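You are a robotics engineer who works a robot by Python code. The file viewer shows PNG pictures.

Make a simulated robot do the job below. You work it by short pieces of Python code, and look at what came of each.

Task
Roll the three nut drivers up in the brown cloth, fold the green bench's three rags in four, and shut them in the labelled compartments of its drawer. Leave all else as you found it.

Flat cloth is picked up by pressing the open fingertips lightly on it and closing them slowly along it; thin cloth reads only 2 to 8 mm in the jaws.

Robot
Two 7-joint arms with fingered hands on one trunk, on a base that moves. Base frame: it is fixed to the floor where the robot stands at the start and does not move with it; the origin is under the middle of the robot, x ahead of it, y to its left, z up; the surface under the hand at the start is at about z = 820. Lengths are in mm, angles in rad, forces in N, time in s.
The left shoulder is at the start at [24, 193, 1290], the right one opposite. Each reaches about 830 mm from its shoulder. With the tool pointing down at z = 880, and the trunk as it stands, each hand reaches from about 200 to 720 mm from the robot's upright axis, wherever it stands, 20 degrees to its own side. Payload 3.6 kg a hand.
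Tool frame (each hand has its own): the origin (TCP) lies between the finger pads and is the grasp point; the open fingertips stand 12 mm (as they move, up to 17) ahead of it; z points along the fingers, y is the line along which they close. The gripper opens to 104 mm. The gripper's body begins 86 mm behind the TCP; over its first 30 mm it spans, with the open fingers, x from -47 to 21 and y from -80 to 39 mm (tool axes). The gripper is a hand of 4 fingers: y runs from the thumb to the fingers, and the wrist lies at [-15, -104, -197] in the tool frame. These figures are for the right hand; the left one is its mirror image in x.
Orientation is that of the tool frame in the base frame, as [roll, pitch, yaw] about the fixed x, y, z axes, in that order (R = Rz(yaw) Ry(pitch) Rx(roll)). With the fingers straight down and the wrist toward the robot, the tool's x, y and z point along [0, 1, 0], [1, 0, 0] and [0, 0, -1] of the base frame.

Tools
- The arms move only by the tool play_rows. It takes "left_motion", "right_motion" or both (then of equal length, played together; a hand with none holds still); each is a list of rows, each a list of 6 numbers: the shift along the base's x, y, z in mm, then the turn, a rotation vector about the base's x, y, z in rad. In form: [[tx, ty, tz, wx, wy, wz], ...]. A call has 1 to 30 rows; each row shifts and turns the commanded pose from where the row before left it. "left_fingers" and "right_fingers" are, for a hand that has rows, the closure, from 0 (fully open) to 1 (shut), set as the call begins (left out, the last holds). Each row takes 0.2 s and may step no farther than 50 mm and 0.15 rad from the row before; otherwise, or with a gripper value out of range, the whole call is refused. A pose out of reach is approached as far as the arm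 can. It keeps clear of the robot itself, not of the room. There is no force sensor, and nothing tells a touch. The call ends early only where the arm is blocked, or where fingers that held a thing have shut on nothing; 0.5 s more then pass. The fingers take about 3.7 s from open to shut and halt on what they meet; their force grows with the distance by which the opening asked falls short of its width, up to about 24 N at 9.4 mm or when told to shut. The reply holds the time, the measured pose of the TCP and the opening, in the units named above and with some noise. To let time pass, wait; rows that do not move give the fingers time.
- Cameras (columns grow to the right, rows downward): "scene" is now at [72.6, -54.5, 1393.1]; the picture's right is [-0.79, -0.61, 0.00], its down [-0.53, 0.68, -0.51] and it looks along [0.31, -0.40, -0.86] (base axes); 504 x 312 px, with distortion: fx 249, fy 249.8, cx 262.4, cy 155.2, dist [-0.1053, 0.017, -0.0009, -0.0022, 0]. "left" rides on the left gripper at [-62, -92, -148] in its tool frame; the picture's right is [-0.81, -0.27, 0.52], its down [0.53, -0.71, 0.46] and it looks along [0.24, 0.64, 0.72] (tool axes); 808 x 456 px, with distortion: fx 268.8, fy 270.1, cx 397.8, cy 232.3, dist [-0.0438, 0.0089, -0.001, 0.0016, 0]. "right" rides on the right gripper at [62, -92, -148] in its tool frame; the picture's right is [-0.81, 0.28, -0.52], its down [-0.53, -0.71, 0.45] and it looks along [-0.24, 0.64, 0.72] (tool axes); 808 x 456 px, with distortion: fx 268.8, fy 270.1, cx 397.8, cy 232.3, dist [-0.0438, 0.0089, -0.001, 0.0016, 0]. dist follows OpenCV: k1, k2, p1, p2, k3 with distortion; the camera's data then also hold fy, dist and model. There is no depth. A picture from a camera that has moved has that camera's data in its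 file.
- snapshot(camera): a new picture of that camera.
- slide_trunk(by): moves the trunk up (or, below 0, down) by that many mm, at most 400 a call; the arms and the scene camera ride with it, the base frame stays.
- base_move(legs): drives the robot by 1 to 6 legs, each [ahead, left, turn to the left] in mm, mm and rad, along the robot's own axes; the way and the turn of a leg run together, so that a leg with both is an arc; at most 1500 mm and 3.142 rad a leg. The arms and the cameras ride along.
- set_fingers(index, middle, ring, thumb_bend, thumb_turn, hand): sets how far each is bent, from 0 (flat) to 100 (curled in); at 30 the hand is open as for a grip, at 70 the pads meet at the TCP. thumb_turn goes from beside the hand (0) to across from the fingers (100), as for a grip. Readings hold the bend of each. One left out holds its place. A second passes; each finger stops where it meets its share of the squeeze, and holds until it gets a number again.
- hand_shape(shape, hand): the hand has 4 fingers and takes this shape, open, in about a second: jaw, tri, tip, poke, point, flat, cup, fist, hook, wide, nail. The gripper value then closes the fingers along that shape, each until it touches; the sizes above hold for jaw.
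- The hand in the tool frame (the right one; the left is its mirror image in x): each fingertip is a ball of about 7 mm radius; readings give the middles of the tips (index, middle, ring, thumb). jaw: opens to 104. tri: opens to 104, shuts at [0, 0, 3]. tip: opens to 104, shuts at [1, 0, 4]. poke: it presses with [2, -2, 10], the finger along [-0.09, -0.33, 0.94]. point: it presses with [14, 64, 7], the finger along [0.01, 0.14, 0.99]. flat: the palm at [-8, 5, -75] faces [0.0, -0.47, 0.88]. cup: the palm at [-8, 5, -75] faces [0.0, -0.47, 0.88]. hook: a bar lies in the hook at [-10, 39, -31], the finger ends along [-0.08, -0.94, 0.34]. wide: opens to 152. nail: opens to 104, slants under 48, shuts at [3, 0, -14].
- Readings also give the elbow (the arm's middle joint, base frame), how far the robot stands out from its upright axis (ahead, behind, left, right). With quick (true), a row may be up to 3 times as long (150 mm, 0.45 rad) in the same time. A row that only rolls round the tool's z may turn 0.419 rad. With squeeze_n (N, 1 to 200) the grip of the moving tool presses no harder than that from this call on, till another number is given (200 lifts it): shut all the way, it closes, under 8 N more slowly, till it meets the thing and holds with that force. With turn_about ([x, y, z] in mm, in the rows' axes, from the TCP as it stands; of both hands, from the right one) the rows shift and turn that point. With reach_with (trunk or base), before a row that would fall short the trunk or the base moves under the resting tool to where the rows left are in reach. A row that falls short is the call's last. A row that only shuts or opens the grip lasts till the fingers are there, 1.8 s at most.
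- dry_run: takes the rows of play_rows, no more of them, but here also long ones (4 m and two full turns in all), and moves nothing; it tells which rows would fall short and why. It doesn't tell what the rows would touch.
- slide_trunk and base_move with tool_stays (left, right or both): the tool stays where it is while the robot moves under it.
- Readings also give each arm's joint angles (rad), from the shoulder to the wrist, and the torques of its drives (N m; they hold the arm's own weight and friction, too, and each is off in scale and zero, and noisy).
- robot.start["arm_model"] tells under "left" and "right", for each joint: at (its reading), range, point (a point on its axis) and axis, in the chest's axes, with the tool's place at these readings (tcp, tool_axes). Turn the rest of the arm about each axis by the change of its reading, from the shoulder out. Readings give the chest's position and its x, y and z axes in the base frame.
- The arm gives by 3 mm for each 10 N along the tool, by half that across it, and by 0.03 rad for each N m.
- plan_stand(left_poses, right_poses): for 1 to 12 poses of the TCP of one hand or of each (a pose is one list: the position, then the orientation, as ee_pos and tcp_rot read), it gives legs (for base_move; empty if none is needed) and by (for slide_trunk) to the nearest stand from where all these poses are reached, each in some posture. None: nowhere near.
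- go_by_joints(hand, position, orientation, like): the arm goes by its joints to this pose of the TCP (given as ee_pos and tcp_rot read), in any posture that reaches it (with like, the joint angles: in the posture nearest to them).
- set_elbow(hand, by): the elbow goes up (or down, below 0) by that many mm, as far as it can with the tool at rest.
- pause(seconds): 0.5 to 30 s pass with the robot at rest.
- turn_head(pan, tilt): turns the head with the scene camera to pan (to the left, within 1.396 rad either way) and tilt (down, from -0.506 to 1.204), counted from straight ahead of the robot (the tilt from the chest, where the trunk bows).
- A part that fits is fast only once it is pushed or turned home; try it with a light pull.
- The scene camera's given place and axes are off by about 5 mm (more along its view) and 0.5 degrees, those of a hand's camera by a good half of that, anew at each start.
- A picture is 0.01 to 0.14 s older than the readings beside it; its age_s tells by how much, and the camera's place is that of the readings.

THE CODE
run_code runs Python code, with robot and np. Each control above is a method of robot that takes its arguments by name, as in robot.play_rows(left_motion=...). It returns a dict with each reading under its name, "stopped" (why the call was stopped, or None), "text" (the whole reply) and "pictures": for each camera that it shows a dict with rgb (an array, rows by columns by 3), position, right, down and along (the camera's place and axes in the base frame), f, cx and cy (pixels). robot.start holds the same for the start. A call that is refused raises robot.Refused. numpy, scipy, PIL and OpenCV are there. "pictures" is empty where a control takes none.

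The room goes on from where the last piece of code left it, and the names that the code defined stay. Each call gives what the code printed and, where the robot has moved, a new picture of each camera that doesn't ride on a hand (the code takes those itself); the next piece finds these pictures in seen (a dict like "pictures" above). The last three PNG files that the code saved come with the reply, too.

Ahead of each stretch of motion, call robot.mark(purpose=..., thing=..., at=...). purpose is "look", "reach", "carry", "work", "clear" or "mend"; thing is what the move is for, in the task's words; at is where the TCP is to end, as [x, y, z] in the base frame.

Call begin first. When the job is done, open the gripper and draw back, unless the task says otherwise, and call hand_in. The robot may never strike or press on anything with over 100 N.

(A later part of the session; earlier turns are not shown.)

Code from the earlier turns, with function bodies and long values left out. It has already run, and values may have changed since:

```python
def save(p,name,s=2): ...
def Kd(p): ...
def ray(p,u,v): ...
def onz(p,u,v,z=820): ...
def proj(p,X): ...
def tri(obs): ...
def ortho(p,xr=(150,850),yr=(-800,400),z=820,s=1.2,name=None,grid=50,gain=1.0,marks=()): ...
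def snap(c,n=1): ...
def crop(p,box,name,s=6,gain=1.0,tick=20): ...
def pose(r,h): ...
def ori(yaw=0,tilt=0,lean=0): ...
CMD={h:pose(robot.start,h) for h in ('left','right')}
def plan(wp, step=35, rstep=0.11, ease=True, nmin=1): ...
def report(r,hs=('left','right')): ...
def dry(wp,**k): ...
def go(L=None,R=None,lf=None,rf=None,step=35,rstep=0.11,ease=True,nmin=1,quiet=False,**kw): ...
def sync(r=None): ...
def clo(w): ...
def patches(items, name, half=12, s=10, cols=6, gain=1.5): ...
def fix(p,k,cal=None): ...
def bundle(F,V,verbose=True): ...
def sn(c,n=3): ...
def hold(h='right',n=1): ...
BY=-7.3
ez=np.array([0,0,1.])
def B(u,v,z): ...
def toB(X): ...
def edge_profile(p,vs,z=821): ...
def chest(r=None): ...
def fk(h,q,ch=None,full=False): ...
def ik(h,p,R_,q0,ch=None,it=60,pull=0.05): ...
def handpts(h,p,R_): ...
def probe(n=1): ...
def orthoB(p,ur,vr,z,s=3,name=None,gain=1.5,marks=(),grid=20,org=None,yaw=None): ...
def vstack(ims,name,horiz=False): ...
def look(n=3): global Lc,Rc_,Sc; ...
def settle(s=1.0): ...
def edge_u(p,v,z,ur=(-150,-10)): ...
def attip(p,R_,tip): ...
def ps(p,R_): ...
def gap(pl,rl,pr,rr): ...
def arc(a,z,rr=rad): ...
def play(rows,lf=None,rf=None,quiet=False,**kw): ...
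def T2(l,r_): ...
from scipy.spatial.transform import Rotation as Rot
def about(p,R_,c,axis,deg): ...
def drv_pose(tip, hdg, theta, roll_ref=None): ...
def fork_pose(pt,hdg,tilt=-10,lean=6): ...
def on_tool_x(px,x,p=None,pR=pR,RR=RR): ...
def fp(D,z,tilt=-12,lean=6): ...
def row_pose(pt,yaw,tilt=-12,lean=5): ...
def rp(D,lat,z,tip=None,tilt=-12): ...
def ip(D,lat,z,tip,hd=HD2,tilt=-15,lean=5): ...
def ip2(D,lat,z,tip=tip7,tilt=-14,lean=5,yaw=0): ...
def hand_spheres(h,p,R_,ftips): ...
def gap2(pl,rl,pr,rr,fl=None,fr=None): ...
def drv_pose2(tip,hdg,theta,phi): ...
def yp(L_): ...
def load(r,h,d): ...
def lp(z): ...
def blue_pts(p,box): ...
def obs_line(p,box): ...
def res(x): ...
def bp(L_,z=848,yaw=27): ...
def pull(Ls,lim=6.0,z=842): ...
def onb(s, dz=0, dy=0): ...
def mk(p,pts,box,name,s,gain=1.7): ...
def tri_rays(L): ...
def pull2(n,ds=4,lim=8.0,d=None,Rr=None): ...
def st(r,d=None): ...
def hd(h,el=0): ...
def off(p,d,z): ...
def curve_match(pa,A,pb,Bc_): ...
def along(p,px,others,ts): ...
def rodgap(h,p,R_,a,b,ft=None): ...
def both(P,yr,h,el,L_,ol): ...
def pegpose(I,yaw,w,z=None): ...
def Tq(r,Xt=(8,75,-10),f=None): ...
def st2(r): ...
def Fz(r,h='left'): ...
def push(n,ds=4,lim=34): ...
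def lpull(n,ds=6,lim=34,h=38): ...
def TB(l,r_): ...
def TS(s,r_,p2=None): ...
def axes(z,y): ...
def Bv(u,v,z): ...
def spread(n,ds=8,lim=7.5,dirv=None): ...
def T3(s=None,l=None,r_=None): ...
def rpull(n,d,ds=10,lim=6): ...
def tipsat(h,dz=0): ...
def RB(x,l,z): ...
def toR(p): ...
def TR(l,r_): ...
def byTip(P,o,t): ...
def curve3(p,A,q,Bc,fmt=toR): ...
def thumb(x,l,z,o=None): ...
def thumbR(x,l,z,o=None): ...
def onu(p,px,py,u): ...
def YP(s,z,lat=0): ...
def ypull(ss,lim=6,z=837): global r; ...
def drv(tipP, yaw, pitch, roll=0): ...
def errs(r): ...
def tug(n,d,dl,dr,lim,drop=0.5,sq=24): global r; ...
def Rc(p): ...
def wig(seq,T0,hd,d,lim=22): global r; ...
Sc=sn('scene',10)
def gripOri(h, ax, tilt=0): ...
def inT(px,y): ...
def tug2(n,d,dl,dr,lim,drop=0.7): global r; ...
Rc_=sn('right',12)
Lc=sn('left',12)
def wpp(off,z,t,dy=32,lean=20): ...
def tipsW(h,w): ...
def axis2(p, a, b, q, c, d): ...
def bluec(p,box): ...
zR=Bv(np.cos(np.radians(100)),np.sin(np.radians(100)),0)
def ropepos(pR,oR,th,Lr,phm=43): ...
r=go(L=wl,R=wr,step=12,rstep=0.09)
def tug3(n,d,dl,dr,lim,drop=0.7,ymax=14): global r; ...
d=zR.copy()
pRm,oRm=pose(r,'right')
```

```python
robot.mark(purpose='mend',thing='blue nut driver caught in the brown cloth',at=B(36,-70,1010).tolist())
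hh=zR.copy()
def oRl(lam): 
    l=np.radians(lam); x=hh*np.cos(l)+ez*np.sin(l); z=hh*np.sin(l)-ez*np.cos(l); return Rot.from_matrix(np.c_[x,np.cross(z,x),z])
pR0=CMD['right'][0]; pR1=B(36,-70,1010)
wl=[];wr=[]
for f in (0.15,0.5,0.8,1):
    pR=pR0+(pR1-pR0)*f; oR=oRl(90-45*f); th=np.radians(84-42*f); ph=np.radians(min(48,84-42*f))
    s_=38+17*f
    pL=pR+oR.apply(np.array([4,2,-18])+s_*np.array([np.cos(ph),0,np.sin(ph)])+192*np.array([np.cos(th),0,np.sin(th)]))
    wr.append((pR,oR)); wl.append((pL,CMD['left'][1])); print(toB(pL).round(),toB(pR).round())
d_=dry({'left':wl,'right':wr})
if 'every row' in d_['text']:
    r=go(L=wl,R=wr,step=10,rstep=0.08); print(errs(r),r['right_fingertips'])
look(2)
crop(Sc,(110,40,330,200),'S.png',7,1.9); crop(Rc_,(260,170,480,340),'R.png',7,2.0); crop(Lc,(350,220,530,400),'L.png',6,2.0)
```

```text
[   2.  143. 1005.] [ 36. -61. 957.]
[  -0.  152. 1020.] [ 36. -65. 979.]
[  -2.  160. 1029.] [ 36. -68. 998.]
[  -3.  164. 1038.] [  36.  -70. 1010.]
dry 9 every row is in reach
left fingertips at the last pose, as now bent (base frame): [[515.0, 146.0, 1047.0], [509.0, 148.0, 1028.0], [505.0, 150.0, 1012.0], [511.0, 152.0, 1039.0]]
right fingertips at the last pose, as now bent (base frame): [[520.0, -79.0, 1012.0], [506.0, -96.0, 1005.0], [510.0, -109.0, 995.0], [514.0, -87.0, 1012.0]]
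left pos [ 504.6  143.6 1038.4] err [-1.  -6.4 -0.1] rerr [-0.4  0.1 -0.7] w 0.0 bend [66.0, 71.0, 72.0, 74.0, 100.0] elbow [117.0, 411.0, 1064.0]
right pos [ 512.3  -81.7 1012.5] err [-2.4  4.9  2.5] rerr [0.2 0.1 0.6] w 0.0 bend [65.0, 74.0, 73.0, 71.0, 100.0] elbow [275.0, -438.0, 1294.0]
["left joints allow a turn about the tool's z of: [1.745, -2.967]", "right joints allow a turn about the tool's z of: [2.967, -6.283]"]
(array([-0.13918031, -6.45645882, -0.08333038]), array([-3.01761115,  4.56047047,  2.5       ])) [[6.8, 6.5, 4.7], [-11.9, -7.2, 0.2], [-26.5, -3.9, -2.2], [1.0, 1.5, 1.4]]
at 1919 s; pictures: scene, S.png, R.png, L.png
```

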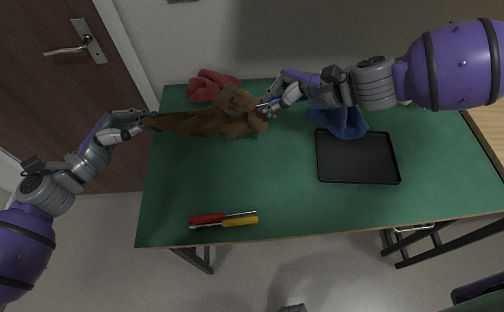

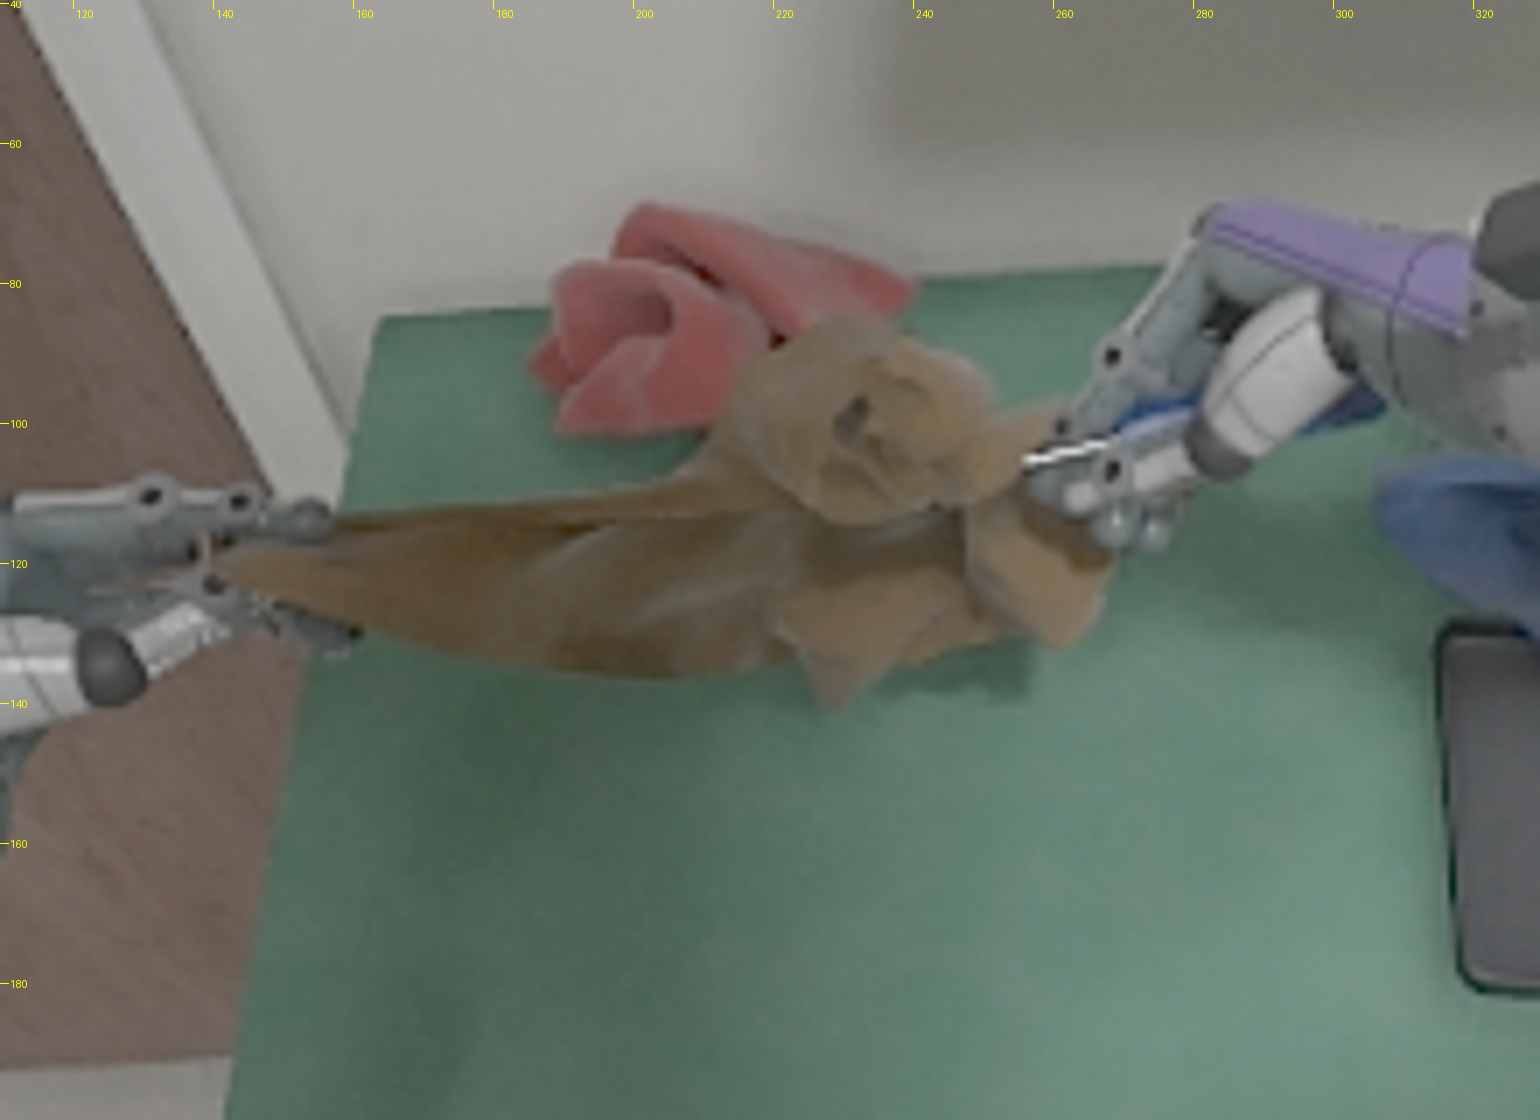

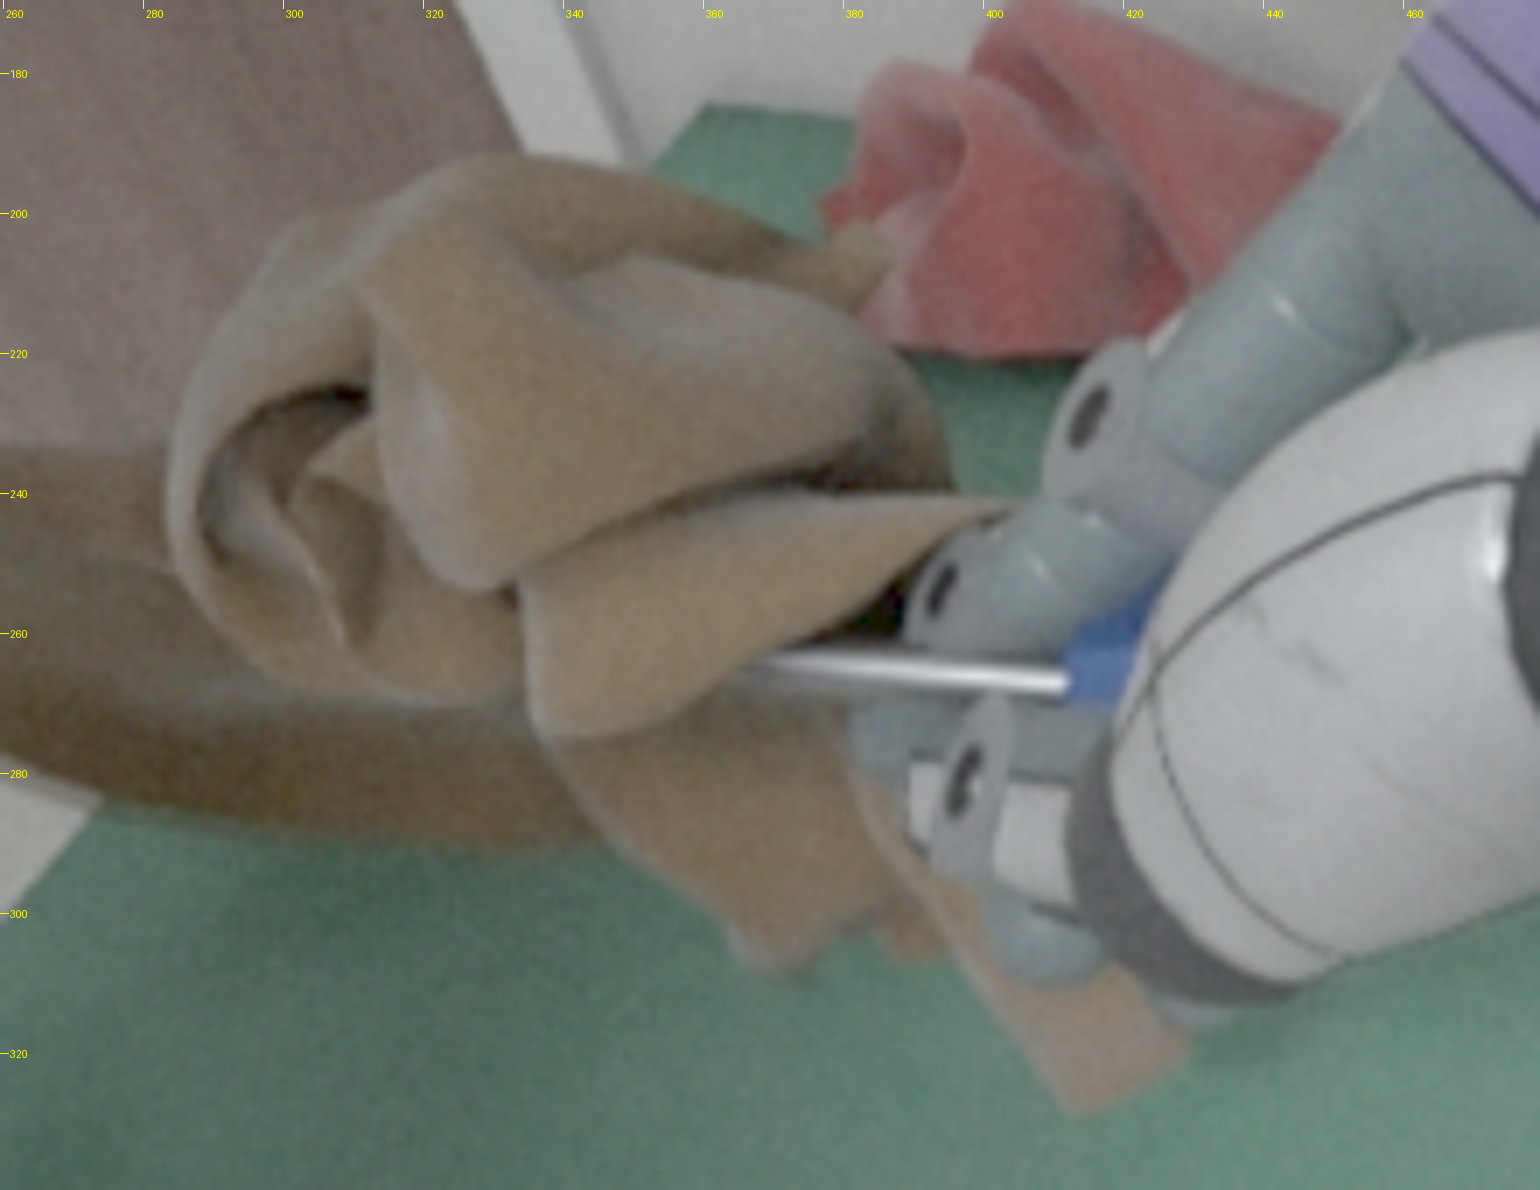

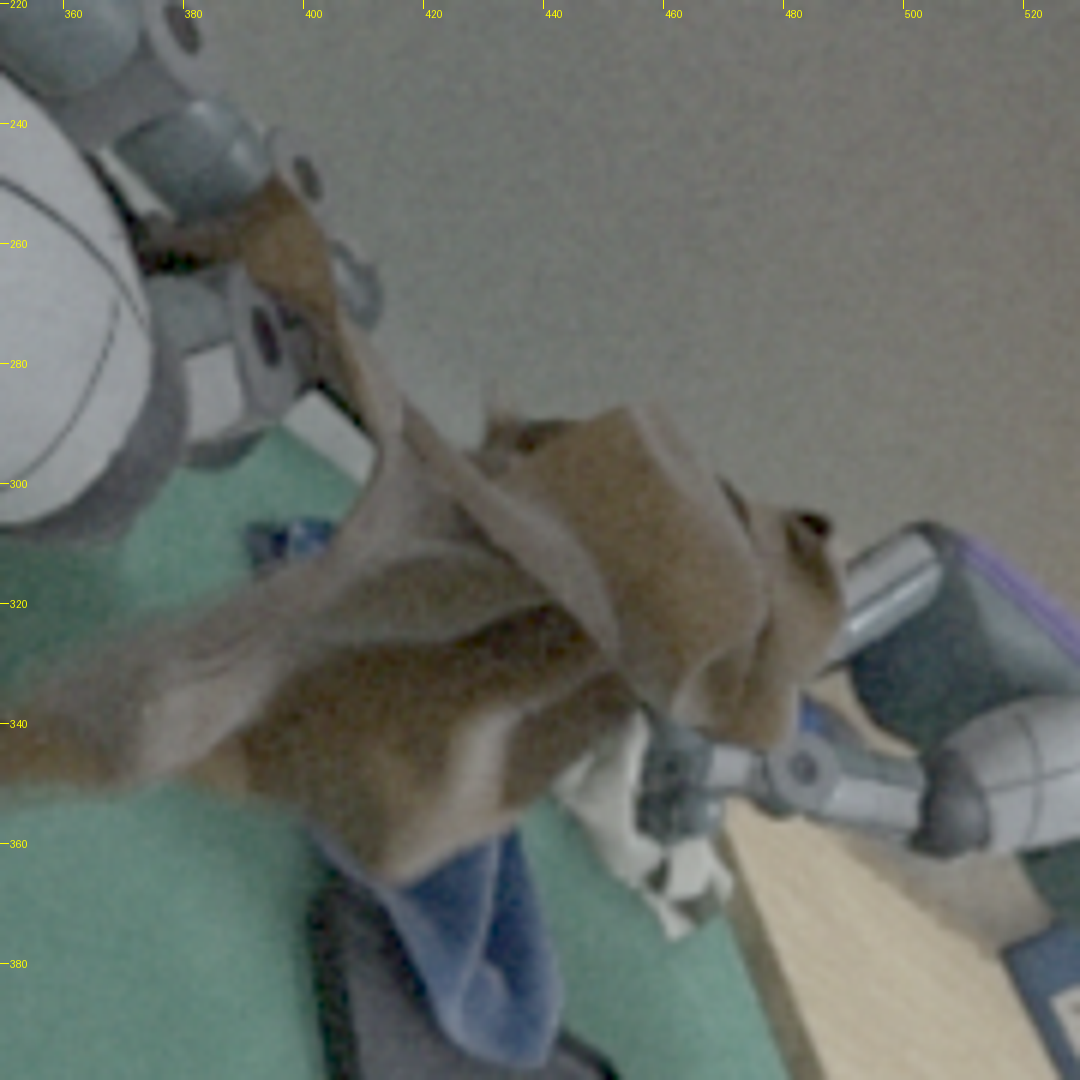

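```python
oL=CMD['left'][1]
wl=[(B(0,135,1025),oL),(B(5,100,960),ori(BY+10,0,-75)),(B(10,75,910),ori(BY+10,0,-62))]
d_=dry({'left':wl})
if 'every row' in d_['text']:
    r=go(L=wl,step=[8,20,20],quiet=True)
    r=play(hold('left',4),lf=clo(40),quiet=True)
    wl=[(B(0,125,935),ori(BY+10,0,-68)),(B(5,115,1020),ori(BY+10,0,-85))]
    d_=dry({'left':wl})
    if 'every row' in d_['text']: r=go(L=wl,lf=clo(80),step=25)
robot.pause(seconds=1.5)
look(2)
crop(Sc,(130,40,330,200),'S.png',7,1.9); crop(Rc_,(220,150,520,420),'R.png',5,2.0); crop(Lc,(260,170,600,456),'L.png',4,2.0)
```

```text
dry 7 every row is in reach
left fingertips at the last pose, as now bent (base frame): [[517.0, 53.0, 915.0], [510.0, 63.0, 900.0], [507.0, 73.0, 886.0], [513.0, 62.0, 910.0]]
dry 5 every row is in reach
left fingertips at the last pose, as now bent (base frame): [[536.0, 98.0, 1025.0], [535.0, 100.0, 1008.0], [536.0, 105.0, 993.0], [481.0, 97.0, 1020.0]]
left pos [ 508.   101.5 1020.1] err [0.5 0.7 0.1] rerr [-0.1  0.3  0.2] w 80.9 bend [39.0, 39.0, 39.0, 39.0, 99.0] elbow [130.0, 405.0, 1062.0]
["left joints allow a turn about the tool's z of: [1.92, -3.316]"]
at 1929 s; pictures: scene, S.png, R.png, L.png
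```

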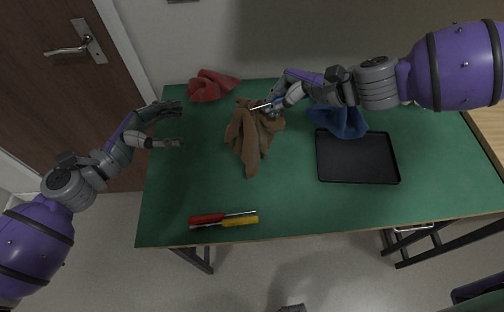

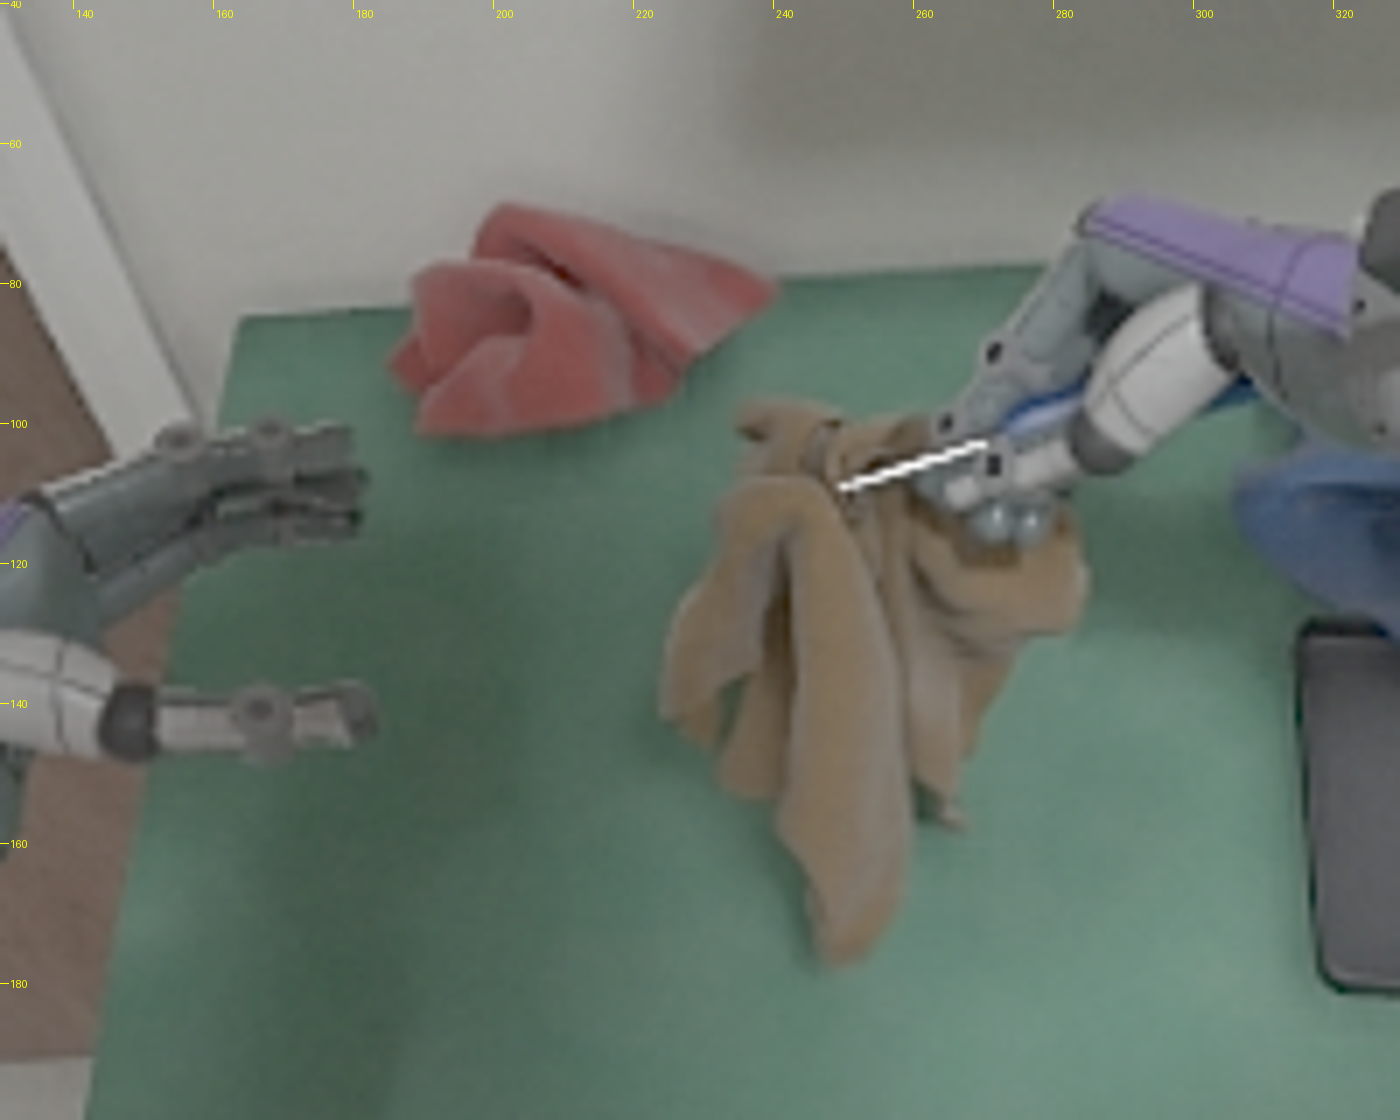

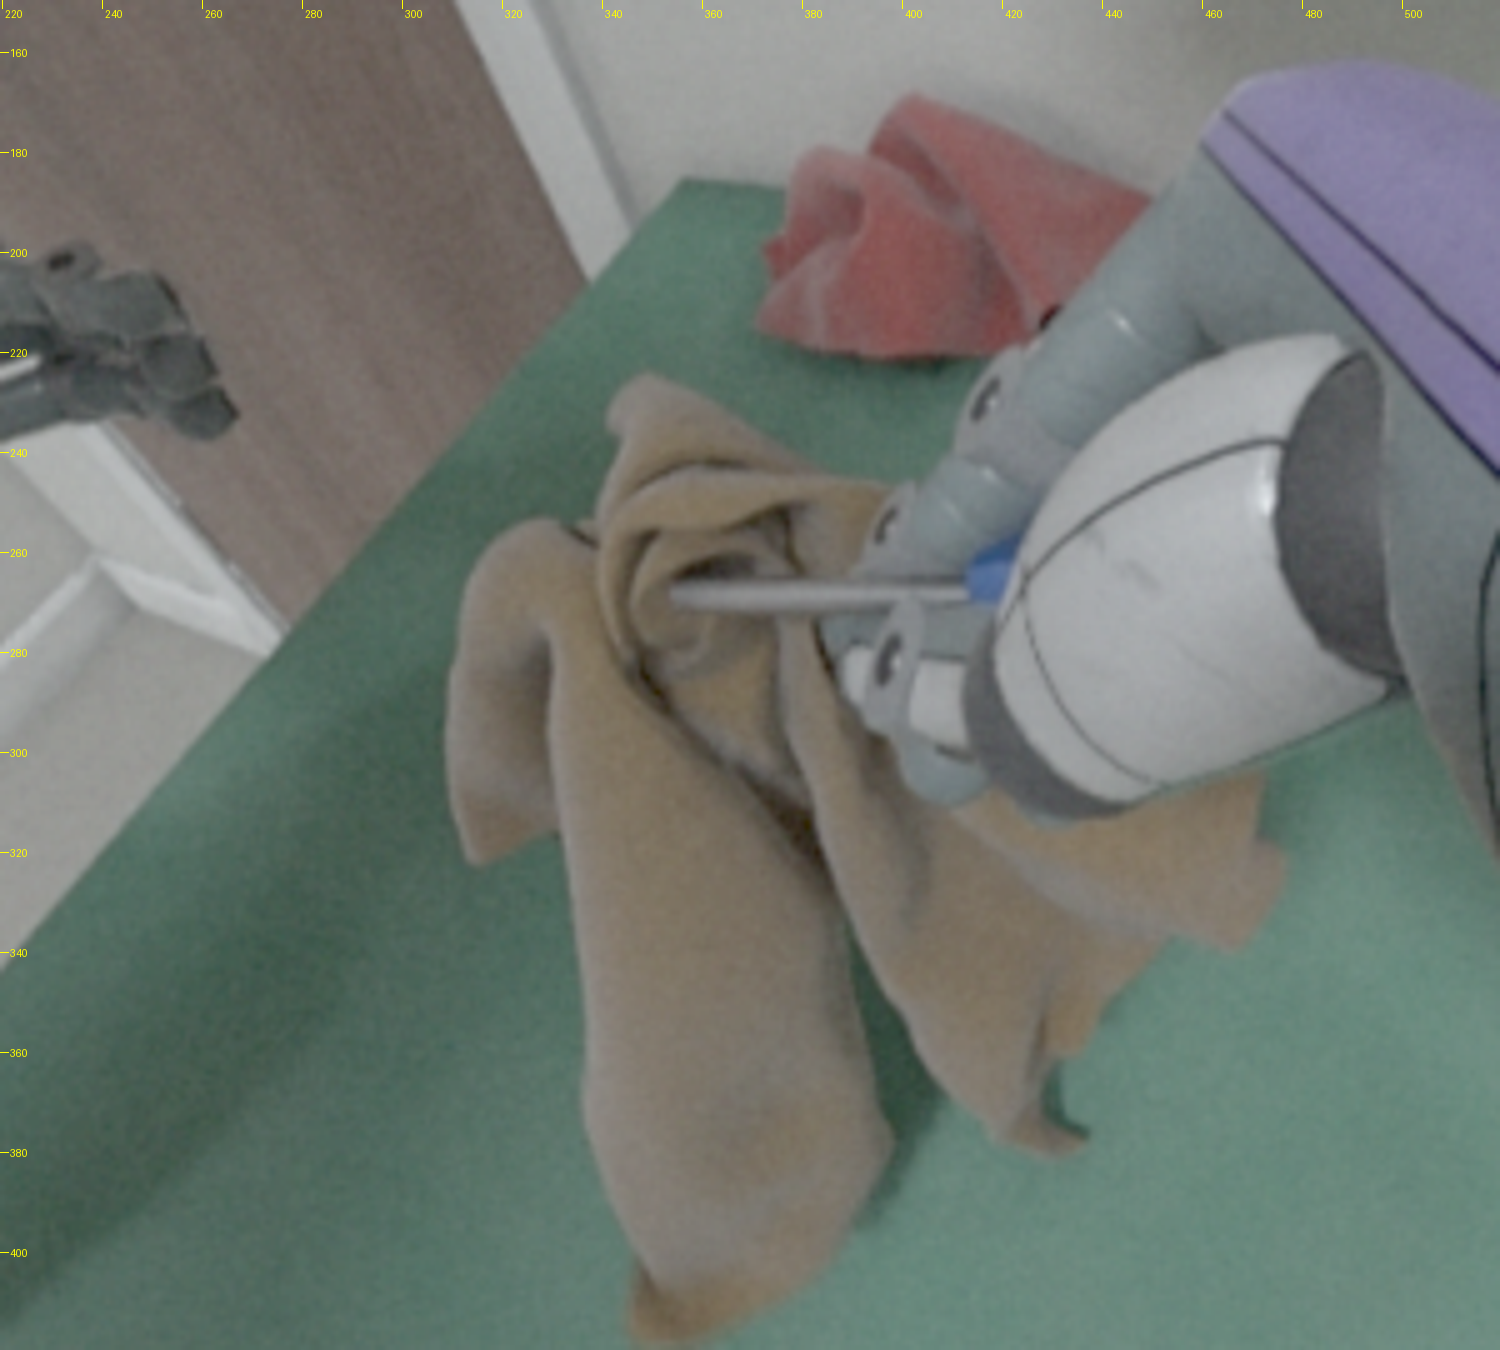

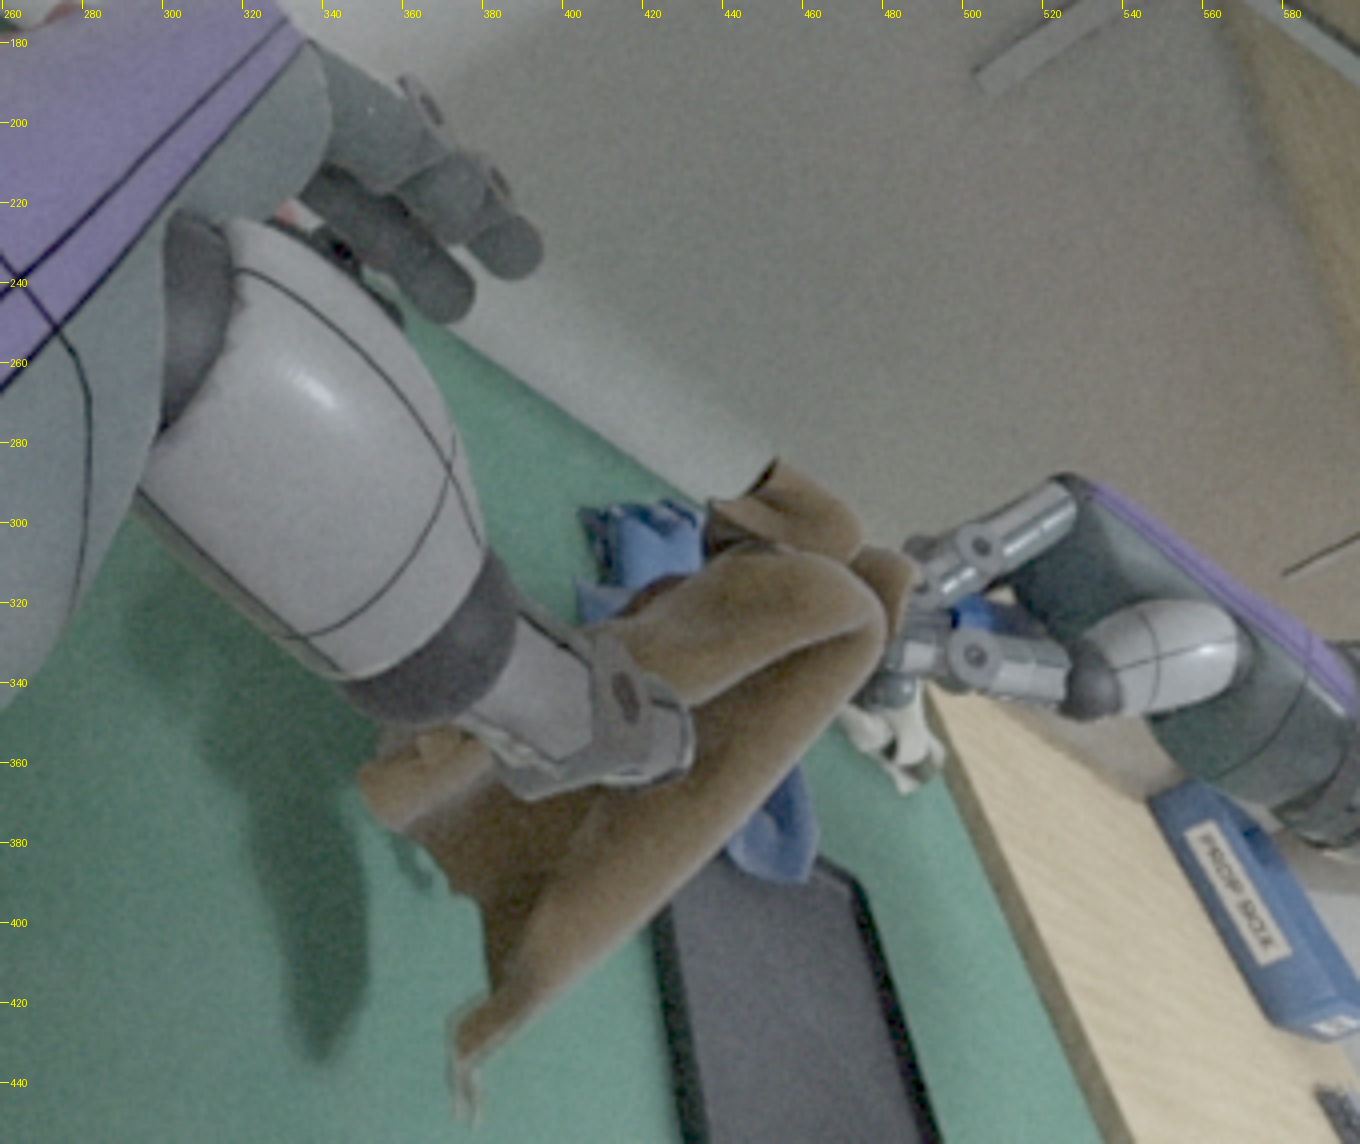

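```python
Xn,e1=tri([(Sc,270.8,102.8),(Rc_,413,268.5)]); Xe,e2=tri([(Sc,249.5,109),(Rc_,354,268.5)])
print(toB(Xn).round(1),toB(Xe).round(1),e1,e2,np.linalg.norm(Xe-Xn),proj(Lc,Xn),proj(Lc,Xe))
ax=(Xe-Xn)/np.linalg.norm(Xe-Xn); print(toB(Xn+ax)-toB(Xn))
def oLa(el):  # fingers point against the shaft, raised by el degrees
    side=np.cross(ax,ez); side/=np.linalg.norm(side); up=np.cross(side,ax)
    z=-(ax*np.cos(np.radians(el))+up*np.sin(np.radians(el))); y=side
    return Rot.from_matrix(np.c_[np.cross(y,z),y,z])
for el in (10,25,40):
    for s_ in (34,40):
        o_=oLa(el); p_=Xn+ax*s_-o_.apply([2.5,0,3])
        print(el,s_,gap2(p_,o_,*CMD['right'],fl=tipsW('left',2)),gap2(p_,o_,*CMD['right'],fl=tipsW('left',60)))
```

```text
[  43.2  -80.  1019.7] [  33.2  -34.8 1014.9] [0.1, 0.1] [0.2, 0.2] 46.502648498725414 [489.20985184 325.60296951] [472.21764551 322.57710871]
[-0.21347335  0.97142845 -0.10371064]
10 34 (np.float64(1.3), 5, 0) (np.float64(20.8), 0, 1)
10 40 (np.float64(7.1), 5, 0) (np.float64(25.4), 0, 1)
25 34 (np.float64(3.4), 5, 0) (np.float64(19.3), 0, 1)
25 40 (np.float64(9.0), 0, 0) (np.float64(23.7), 0, 1)
40 34 (np.float64(3.6), 0, 0) (np.float64(18.0), 0, 1)
40 40 (np.float64(6.9), 0, 0) (np.float64(22.3), 0, 1)
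at 1929 s; pictures: none, as the robot has not moved
```

```python
oL=oLa(30); pg=Xn+ax*38-oL.apply([2.5,0,3])
robot.mark(purpose='mend',thing='brown cloth, stripped off the blue nut driver',at=pg.tolist())
wl=[(pg+ax*70+ez*50,oL),(pg+ax*10+ez*45,oL),(pg,oL)]
print([gap2(*w,*CMD['right'],fl=tipsW('left',46)) for w in wl])
d_=dry({'left':wl+[(pg+ax*90,oL)]})
if 'every row' in d_['text']:
    r=go(L=wl,lf=clo(44),step=[30,20,10])
    r=play(hold('left',4),lf=clo(16),squeeze_n=6)
print(r['left_fingertips'])
look(2)
crop(Sc,(190,50,330,170),'S.png',10,1.9); crop(Rc_,(240,170,480,360),'R.png',6,2.0); crop(Lc,(300,200,520,400),'L.png',6,2.0)
```

```text
[(np.float64(89.7), 5, 0), (np.float64(40.4), 5, 1), (np.float64(17.5), 0, 1)]
dry 10 every row is in reach
left fingertips at the last pose, as now bent (base frame): [[557.0, 30.0, 1014.0], [557.0, 37.0, 998.0], [557.0, 47.0, 985.0], [462.0, 25.0, 1009.0]]
left pos [ 517.9  -57.1 1019.3] err [0.8 0.9 0. ] rerr [-0.3 -0.   0.2] w 43.1 bend [53.0, 53.0, 53.0, 54.0, 100.0] elbow [329.0, 370.0, 1213.0]
["left joints allow a turn about the tool's z of: [4.887, -0.175]"]
left pos [ 517.7  -57.4 1019. ] err [ 0.6  0.6 -0.3] rerr [-0.2 -0.   0.2] w 18.2 bend [67.0, 65.0, 68.0, 63.0, 100.0] elbow [329.0, 369.0, 1213.0]
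["left joints allow a turn about the tool's z of: [4.887, -0.175]"]
[[-4.5, 13.0, 3.1], [11.0, 13.6, 3.0], [26.8, 9.7, 1.7], [-1.3, -13.1, 1.8]]
at 1936 s; pictures: scene, S.png, R.png, L.png
```

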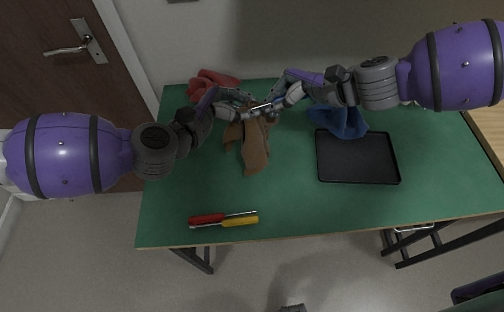

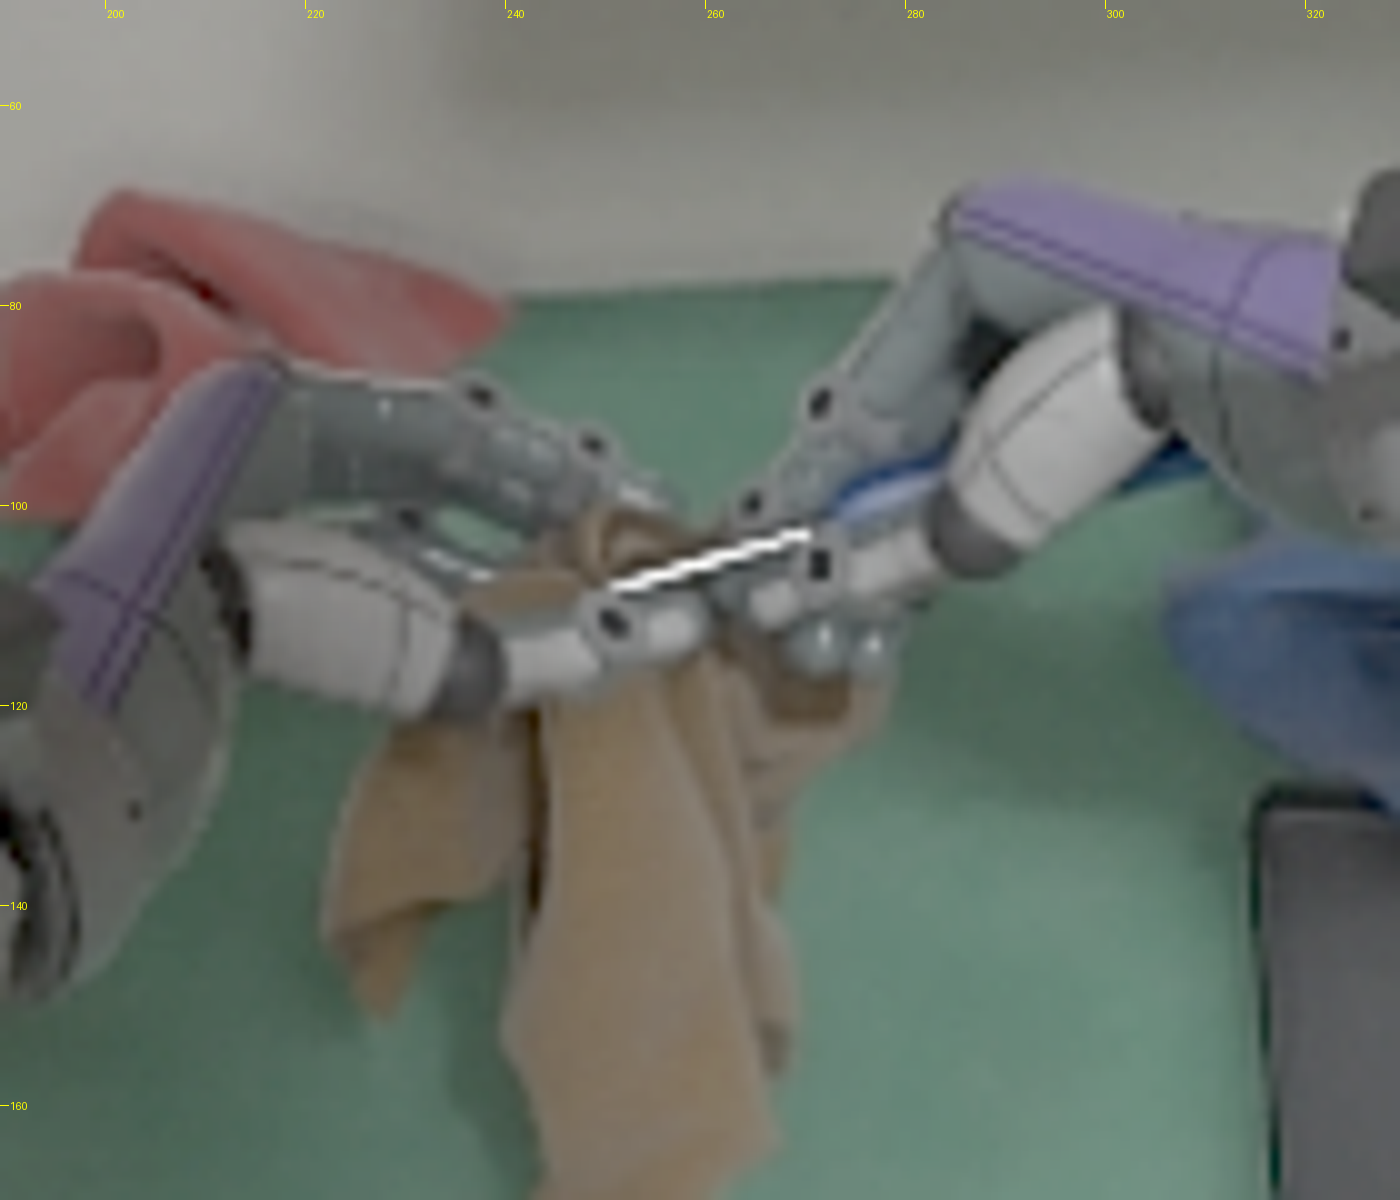

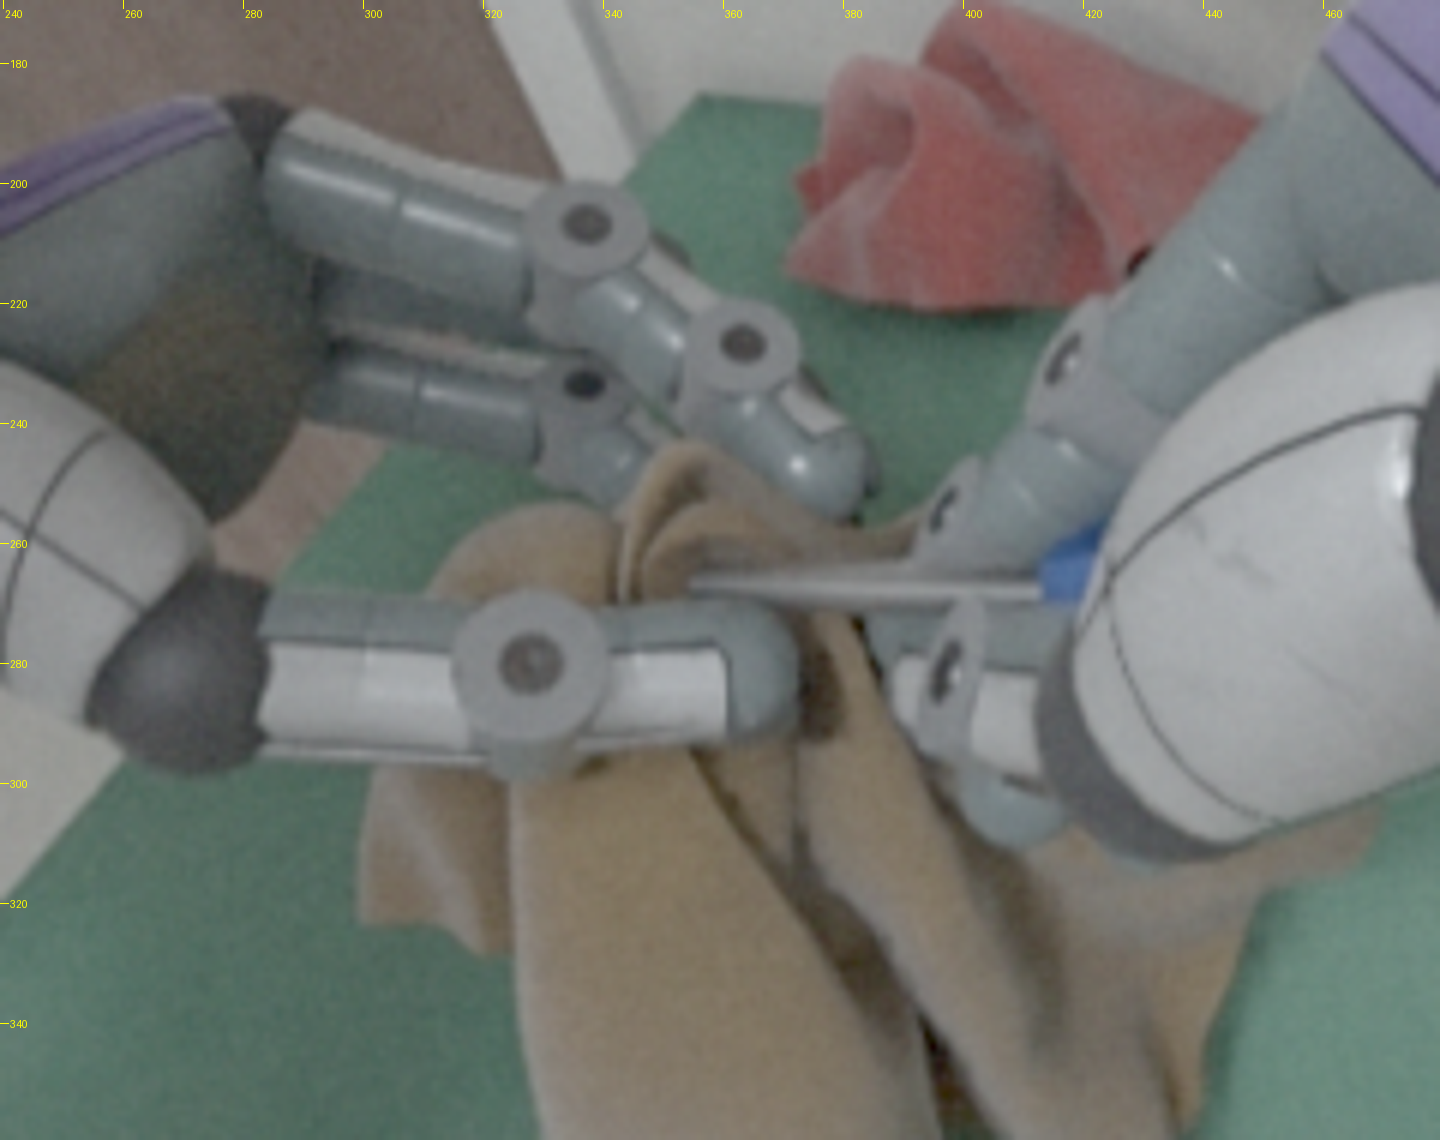

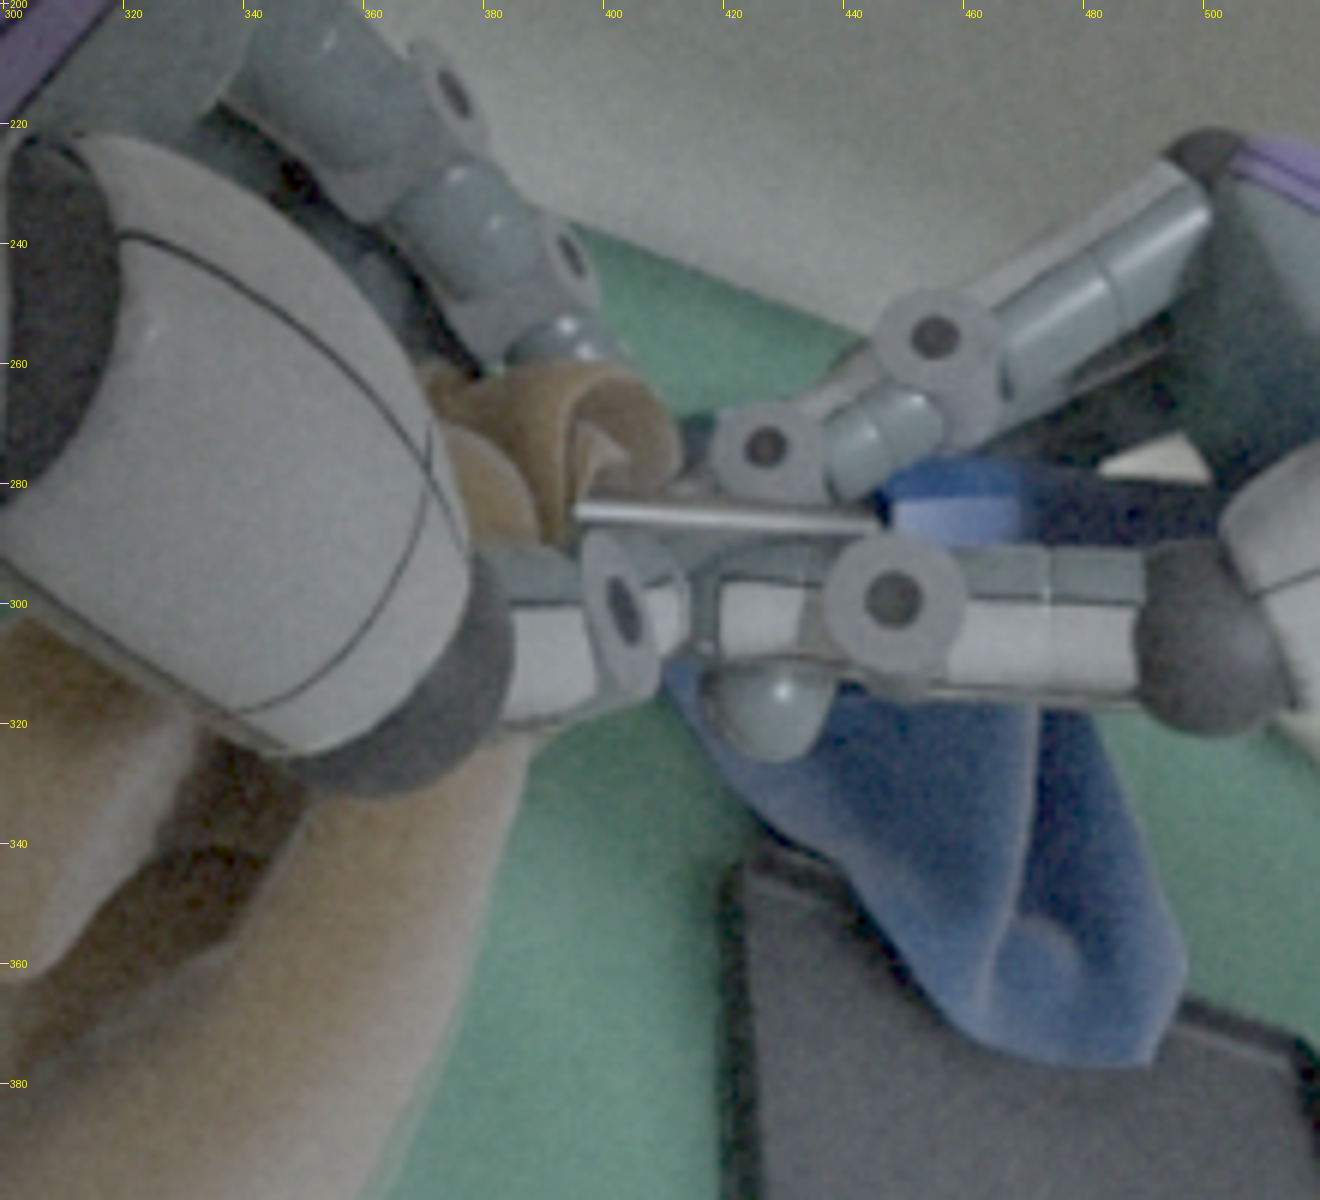

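```python
r=play(hold('left',3),lf=1,squeeze_n=24); print(r['left_fingertips'],errs(r))
d=ax.copy()
tug3(8,d,3,1,25,drop=0.5,ymax=12)
print(r['left_fingertips'])
look(2)
crop(Sc,(170,50,330,170),'S.png',9,1.9); crop(Rc_,(220,170,480,360),'R.png',6,2.0); crop(Lc,(300,200,540,400),'L.png',6,2.0)
```

```text
left pos [ 517.6  -57.1 1019.4] err [0.5 0.9 0.1] rerr [-0.2 -0.1  0.4] w 7.6 bend [68.0, 69.0, 70.0, 67.0, 100.0] elbow [329.0, 370.0, 1213.0]
["left joints allow a turn about the tool's z of: [4.887, -0.175]"]
[[-5.9, 9.6, 3.9], [12.0, 9.3, 2.2], [26.9, 6.2, 1.6], [0.8, -9.1, 1.7]] (array([0.42208432, 0.98968341, 0.1010059 ]), array([-0.5665407 , -1.98110837,  1.5       ]))
0 e -0.3 open 4.8 [65.0, 74.0, 73.0, 71.0] [68.0, 68.0, 71.0, 68.0] None
1 e 2.9 open 4.8 [65.0, 74.0, 73.0, 70.0] [68.0, 69.0, 71.0, 68.0] None
2 e 6.3 open 6.3 [65.0, 74.0, 73.0, 71.0] [68.0, 69.0, 71.0, 68.0] None
3 e 9.4 open 5.8 [65.0, 74.0, 73.0, 71.0] [68.0, 69.0, 71.0, 68.0] None
4 e 12.4 open 5.8 [65.0, 74.0, 73.0, 71.0] [68.0, 69.0, 71.0, 68.0] None
5 e 14.4 open 6.8 [65.0, 74.0, 73.0, 71.0] [67.0, 70.0, 71.0, 69.0] None
6 e 17.0 open 6.8 [65.0, 74.0, 73.0, 71.0] [67.0, 70.0, 71.0, 69.0] None
7 e 19.8 open 7.1 [65.0, 74.0, 73.0, 71.0] [67.0, 70.0, 71.0, 69.0] None
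[[-2.0, 10.7, 3.9], [10.1, 7.5, 3.6], [26.8, 2.2, 0.4], [-6.7, -7.6, 2.0]]
at 1946 s; pictures: scene, S.png, R.png, L.png
```

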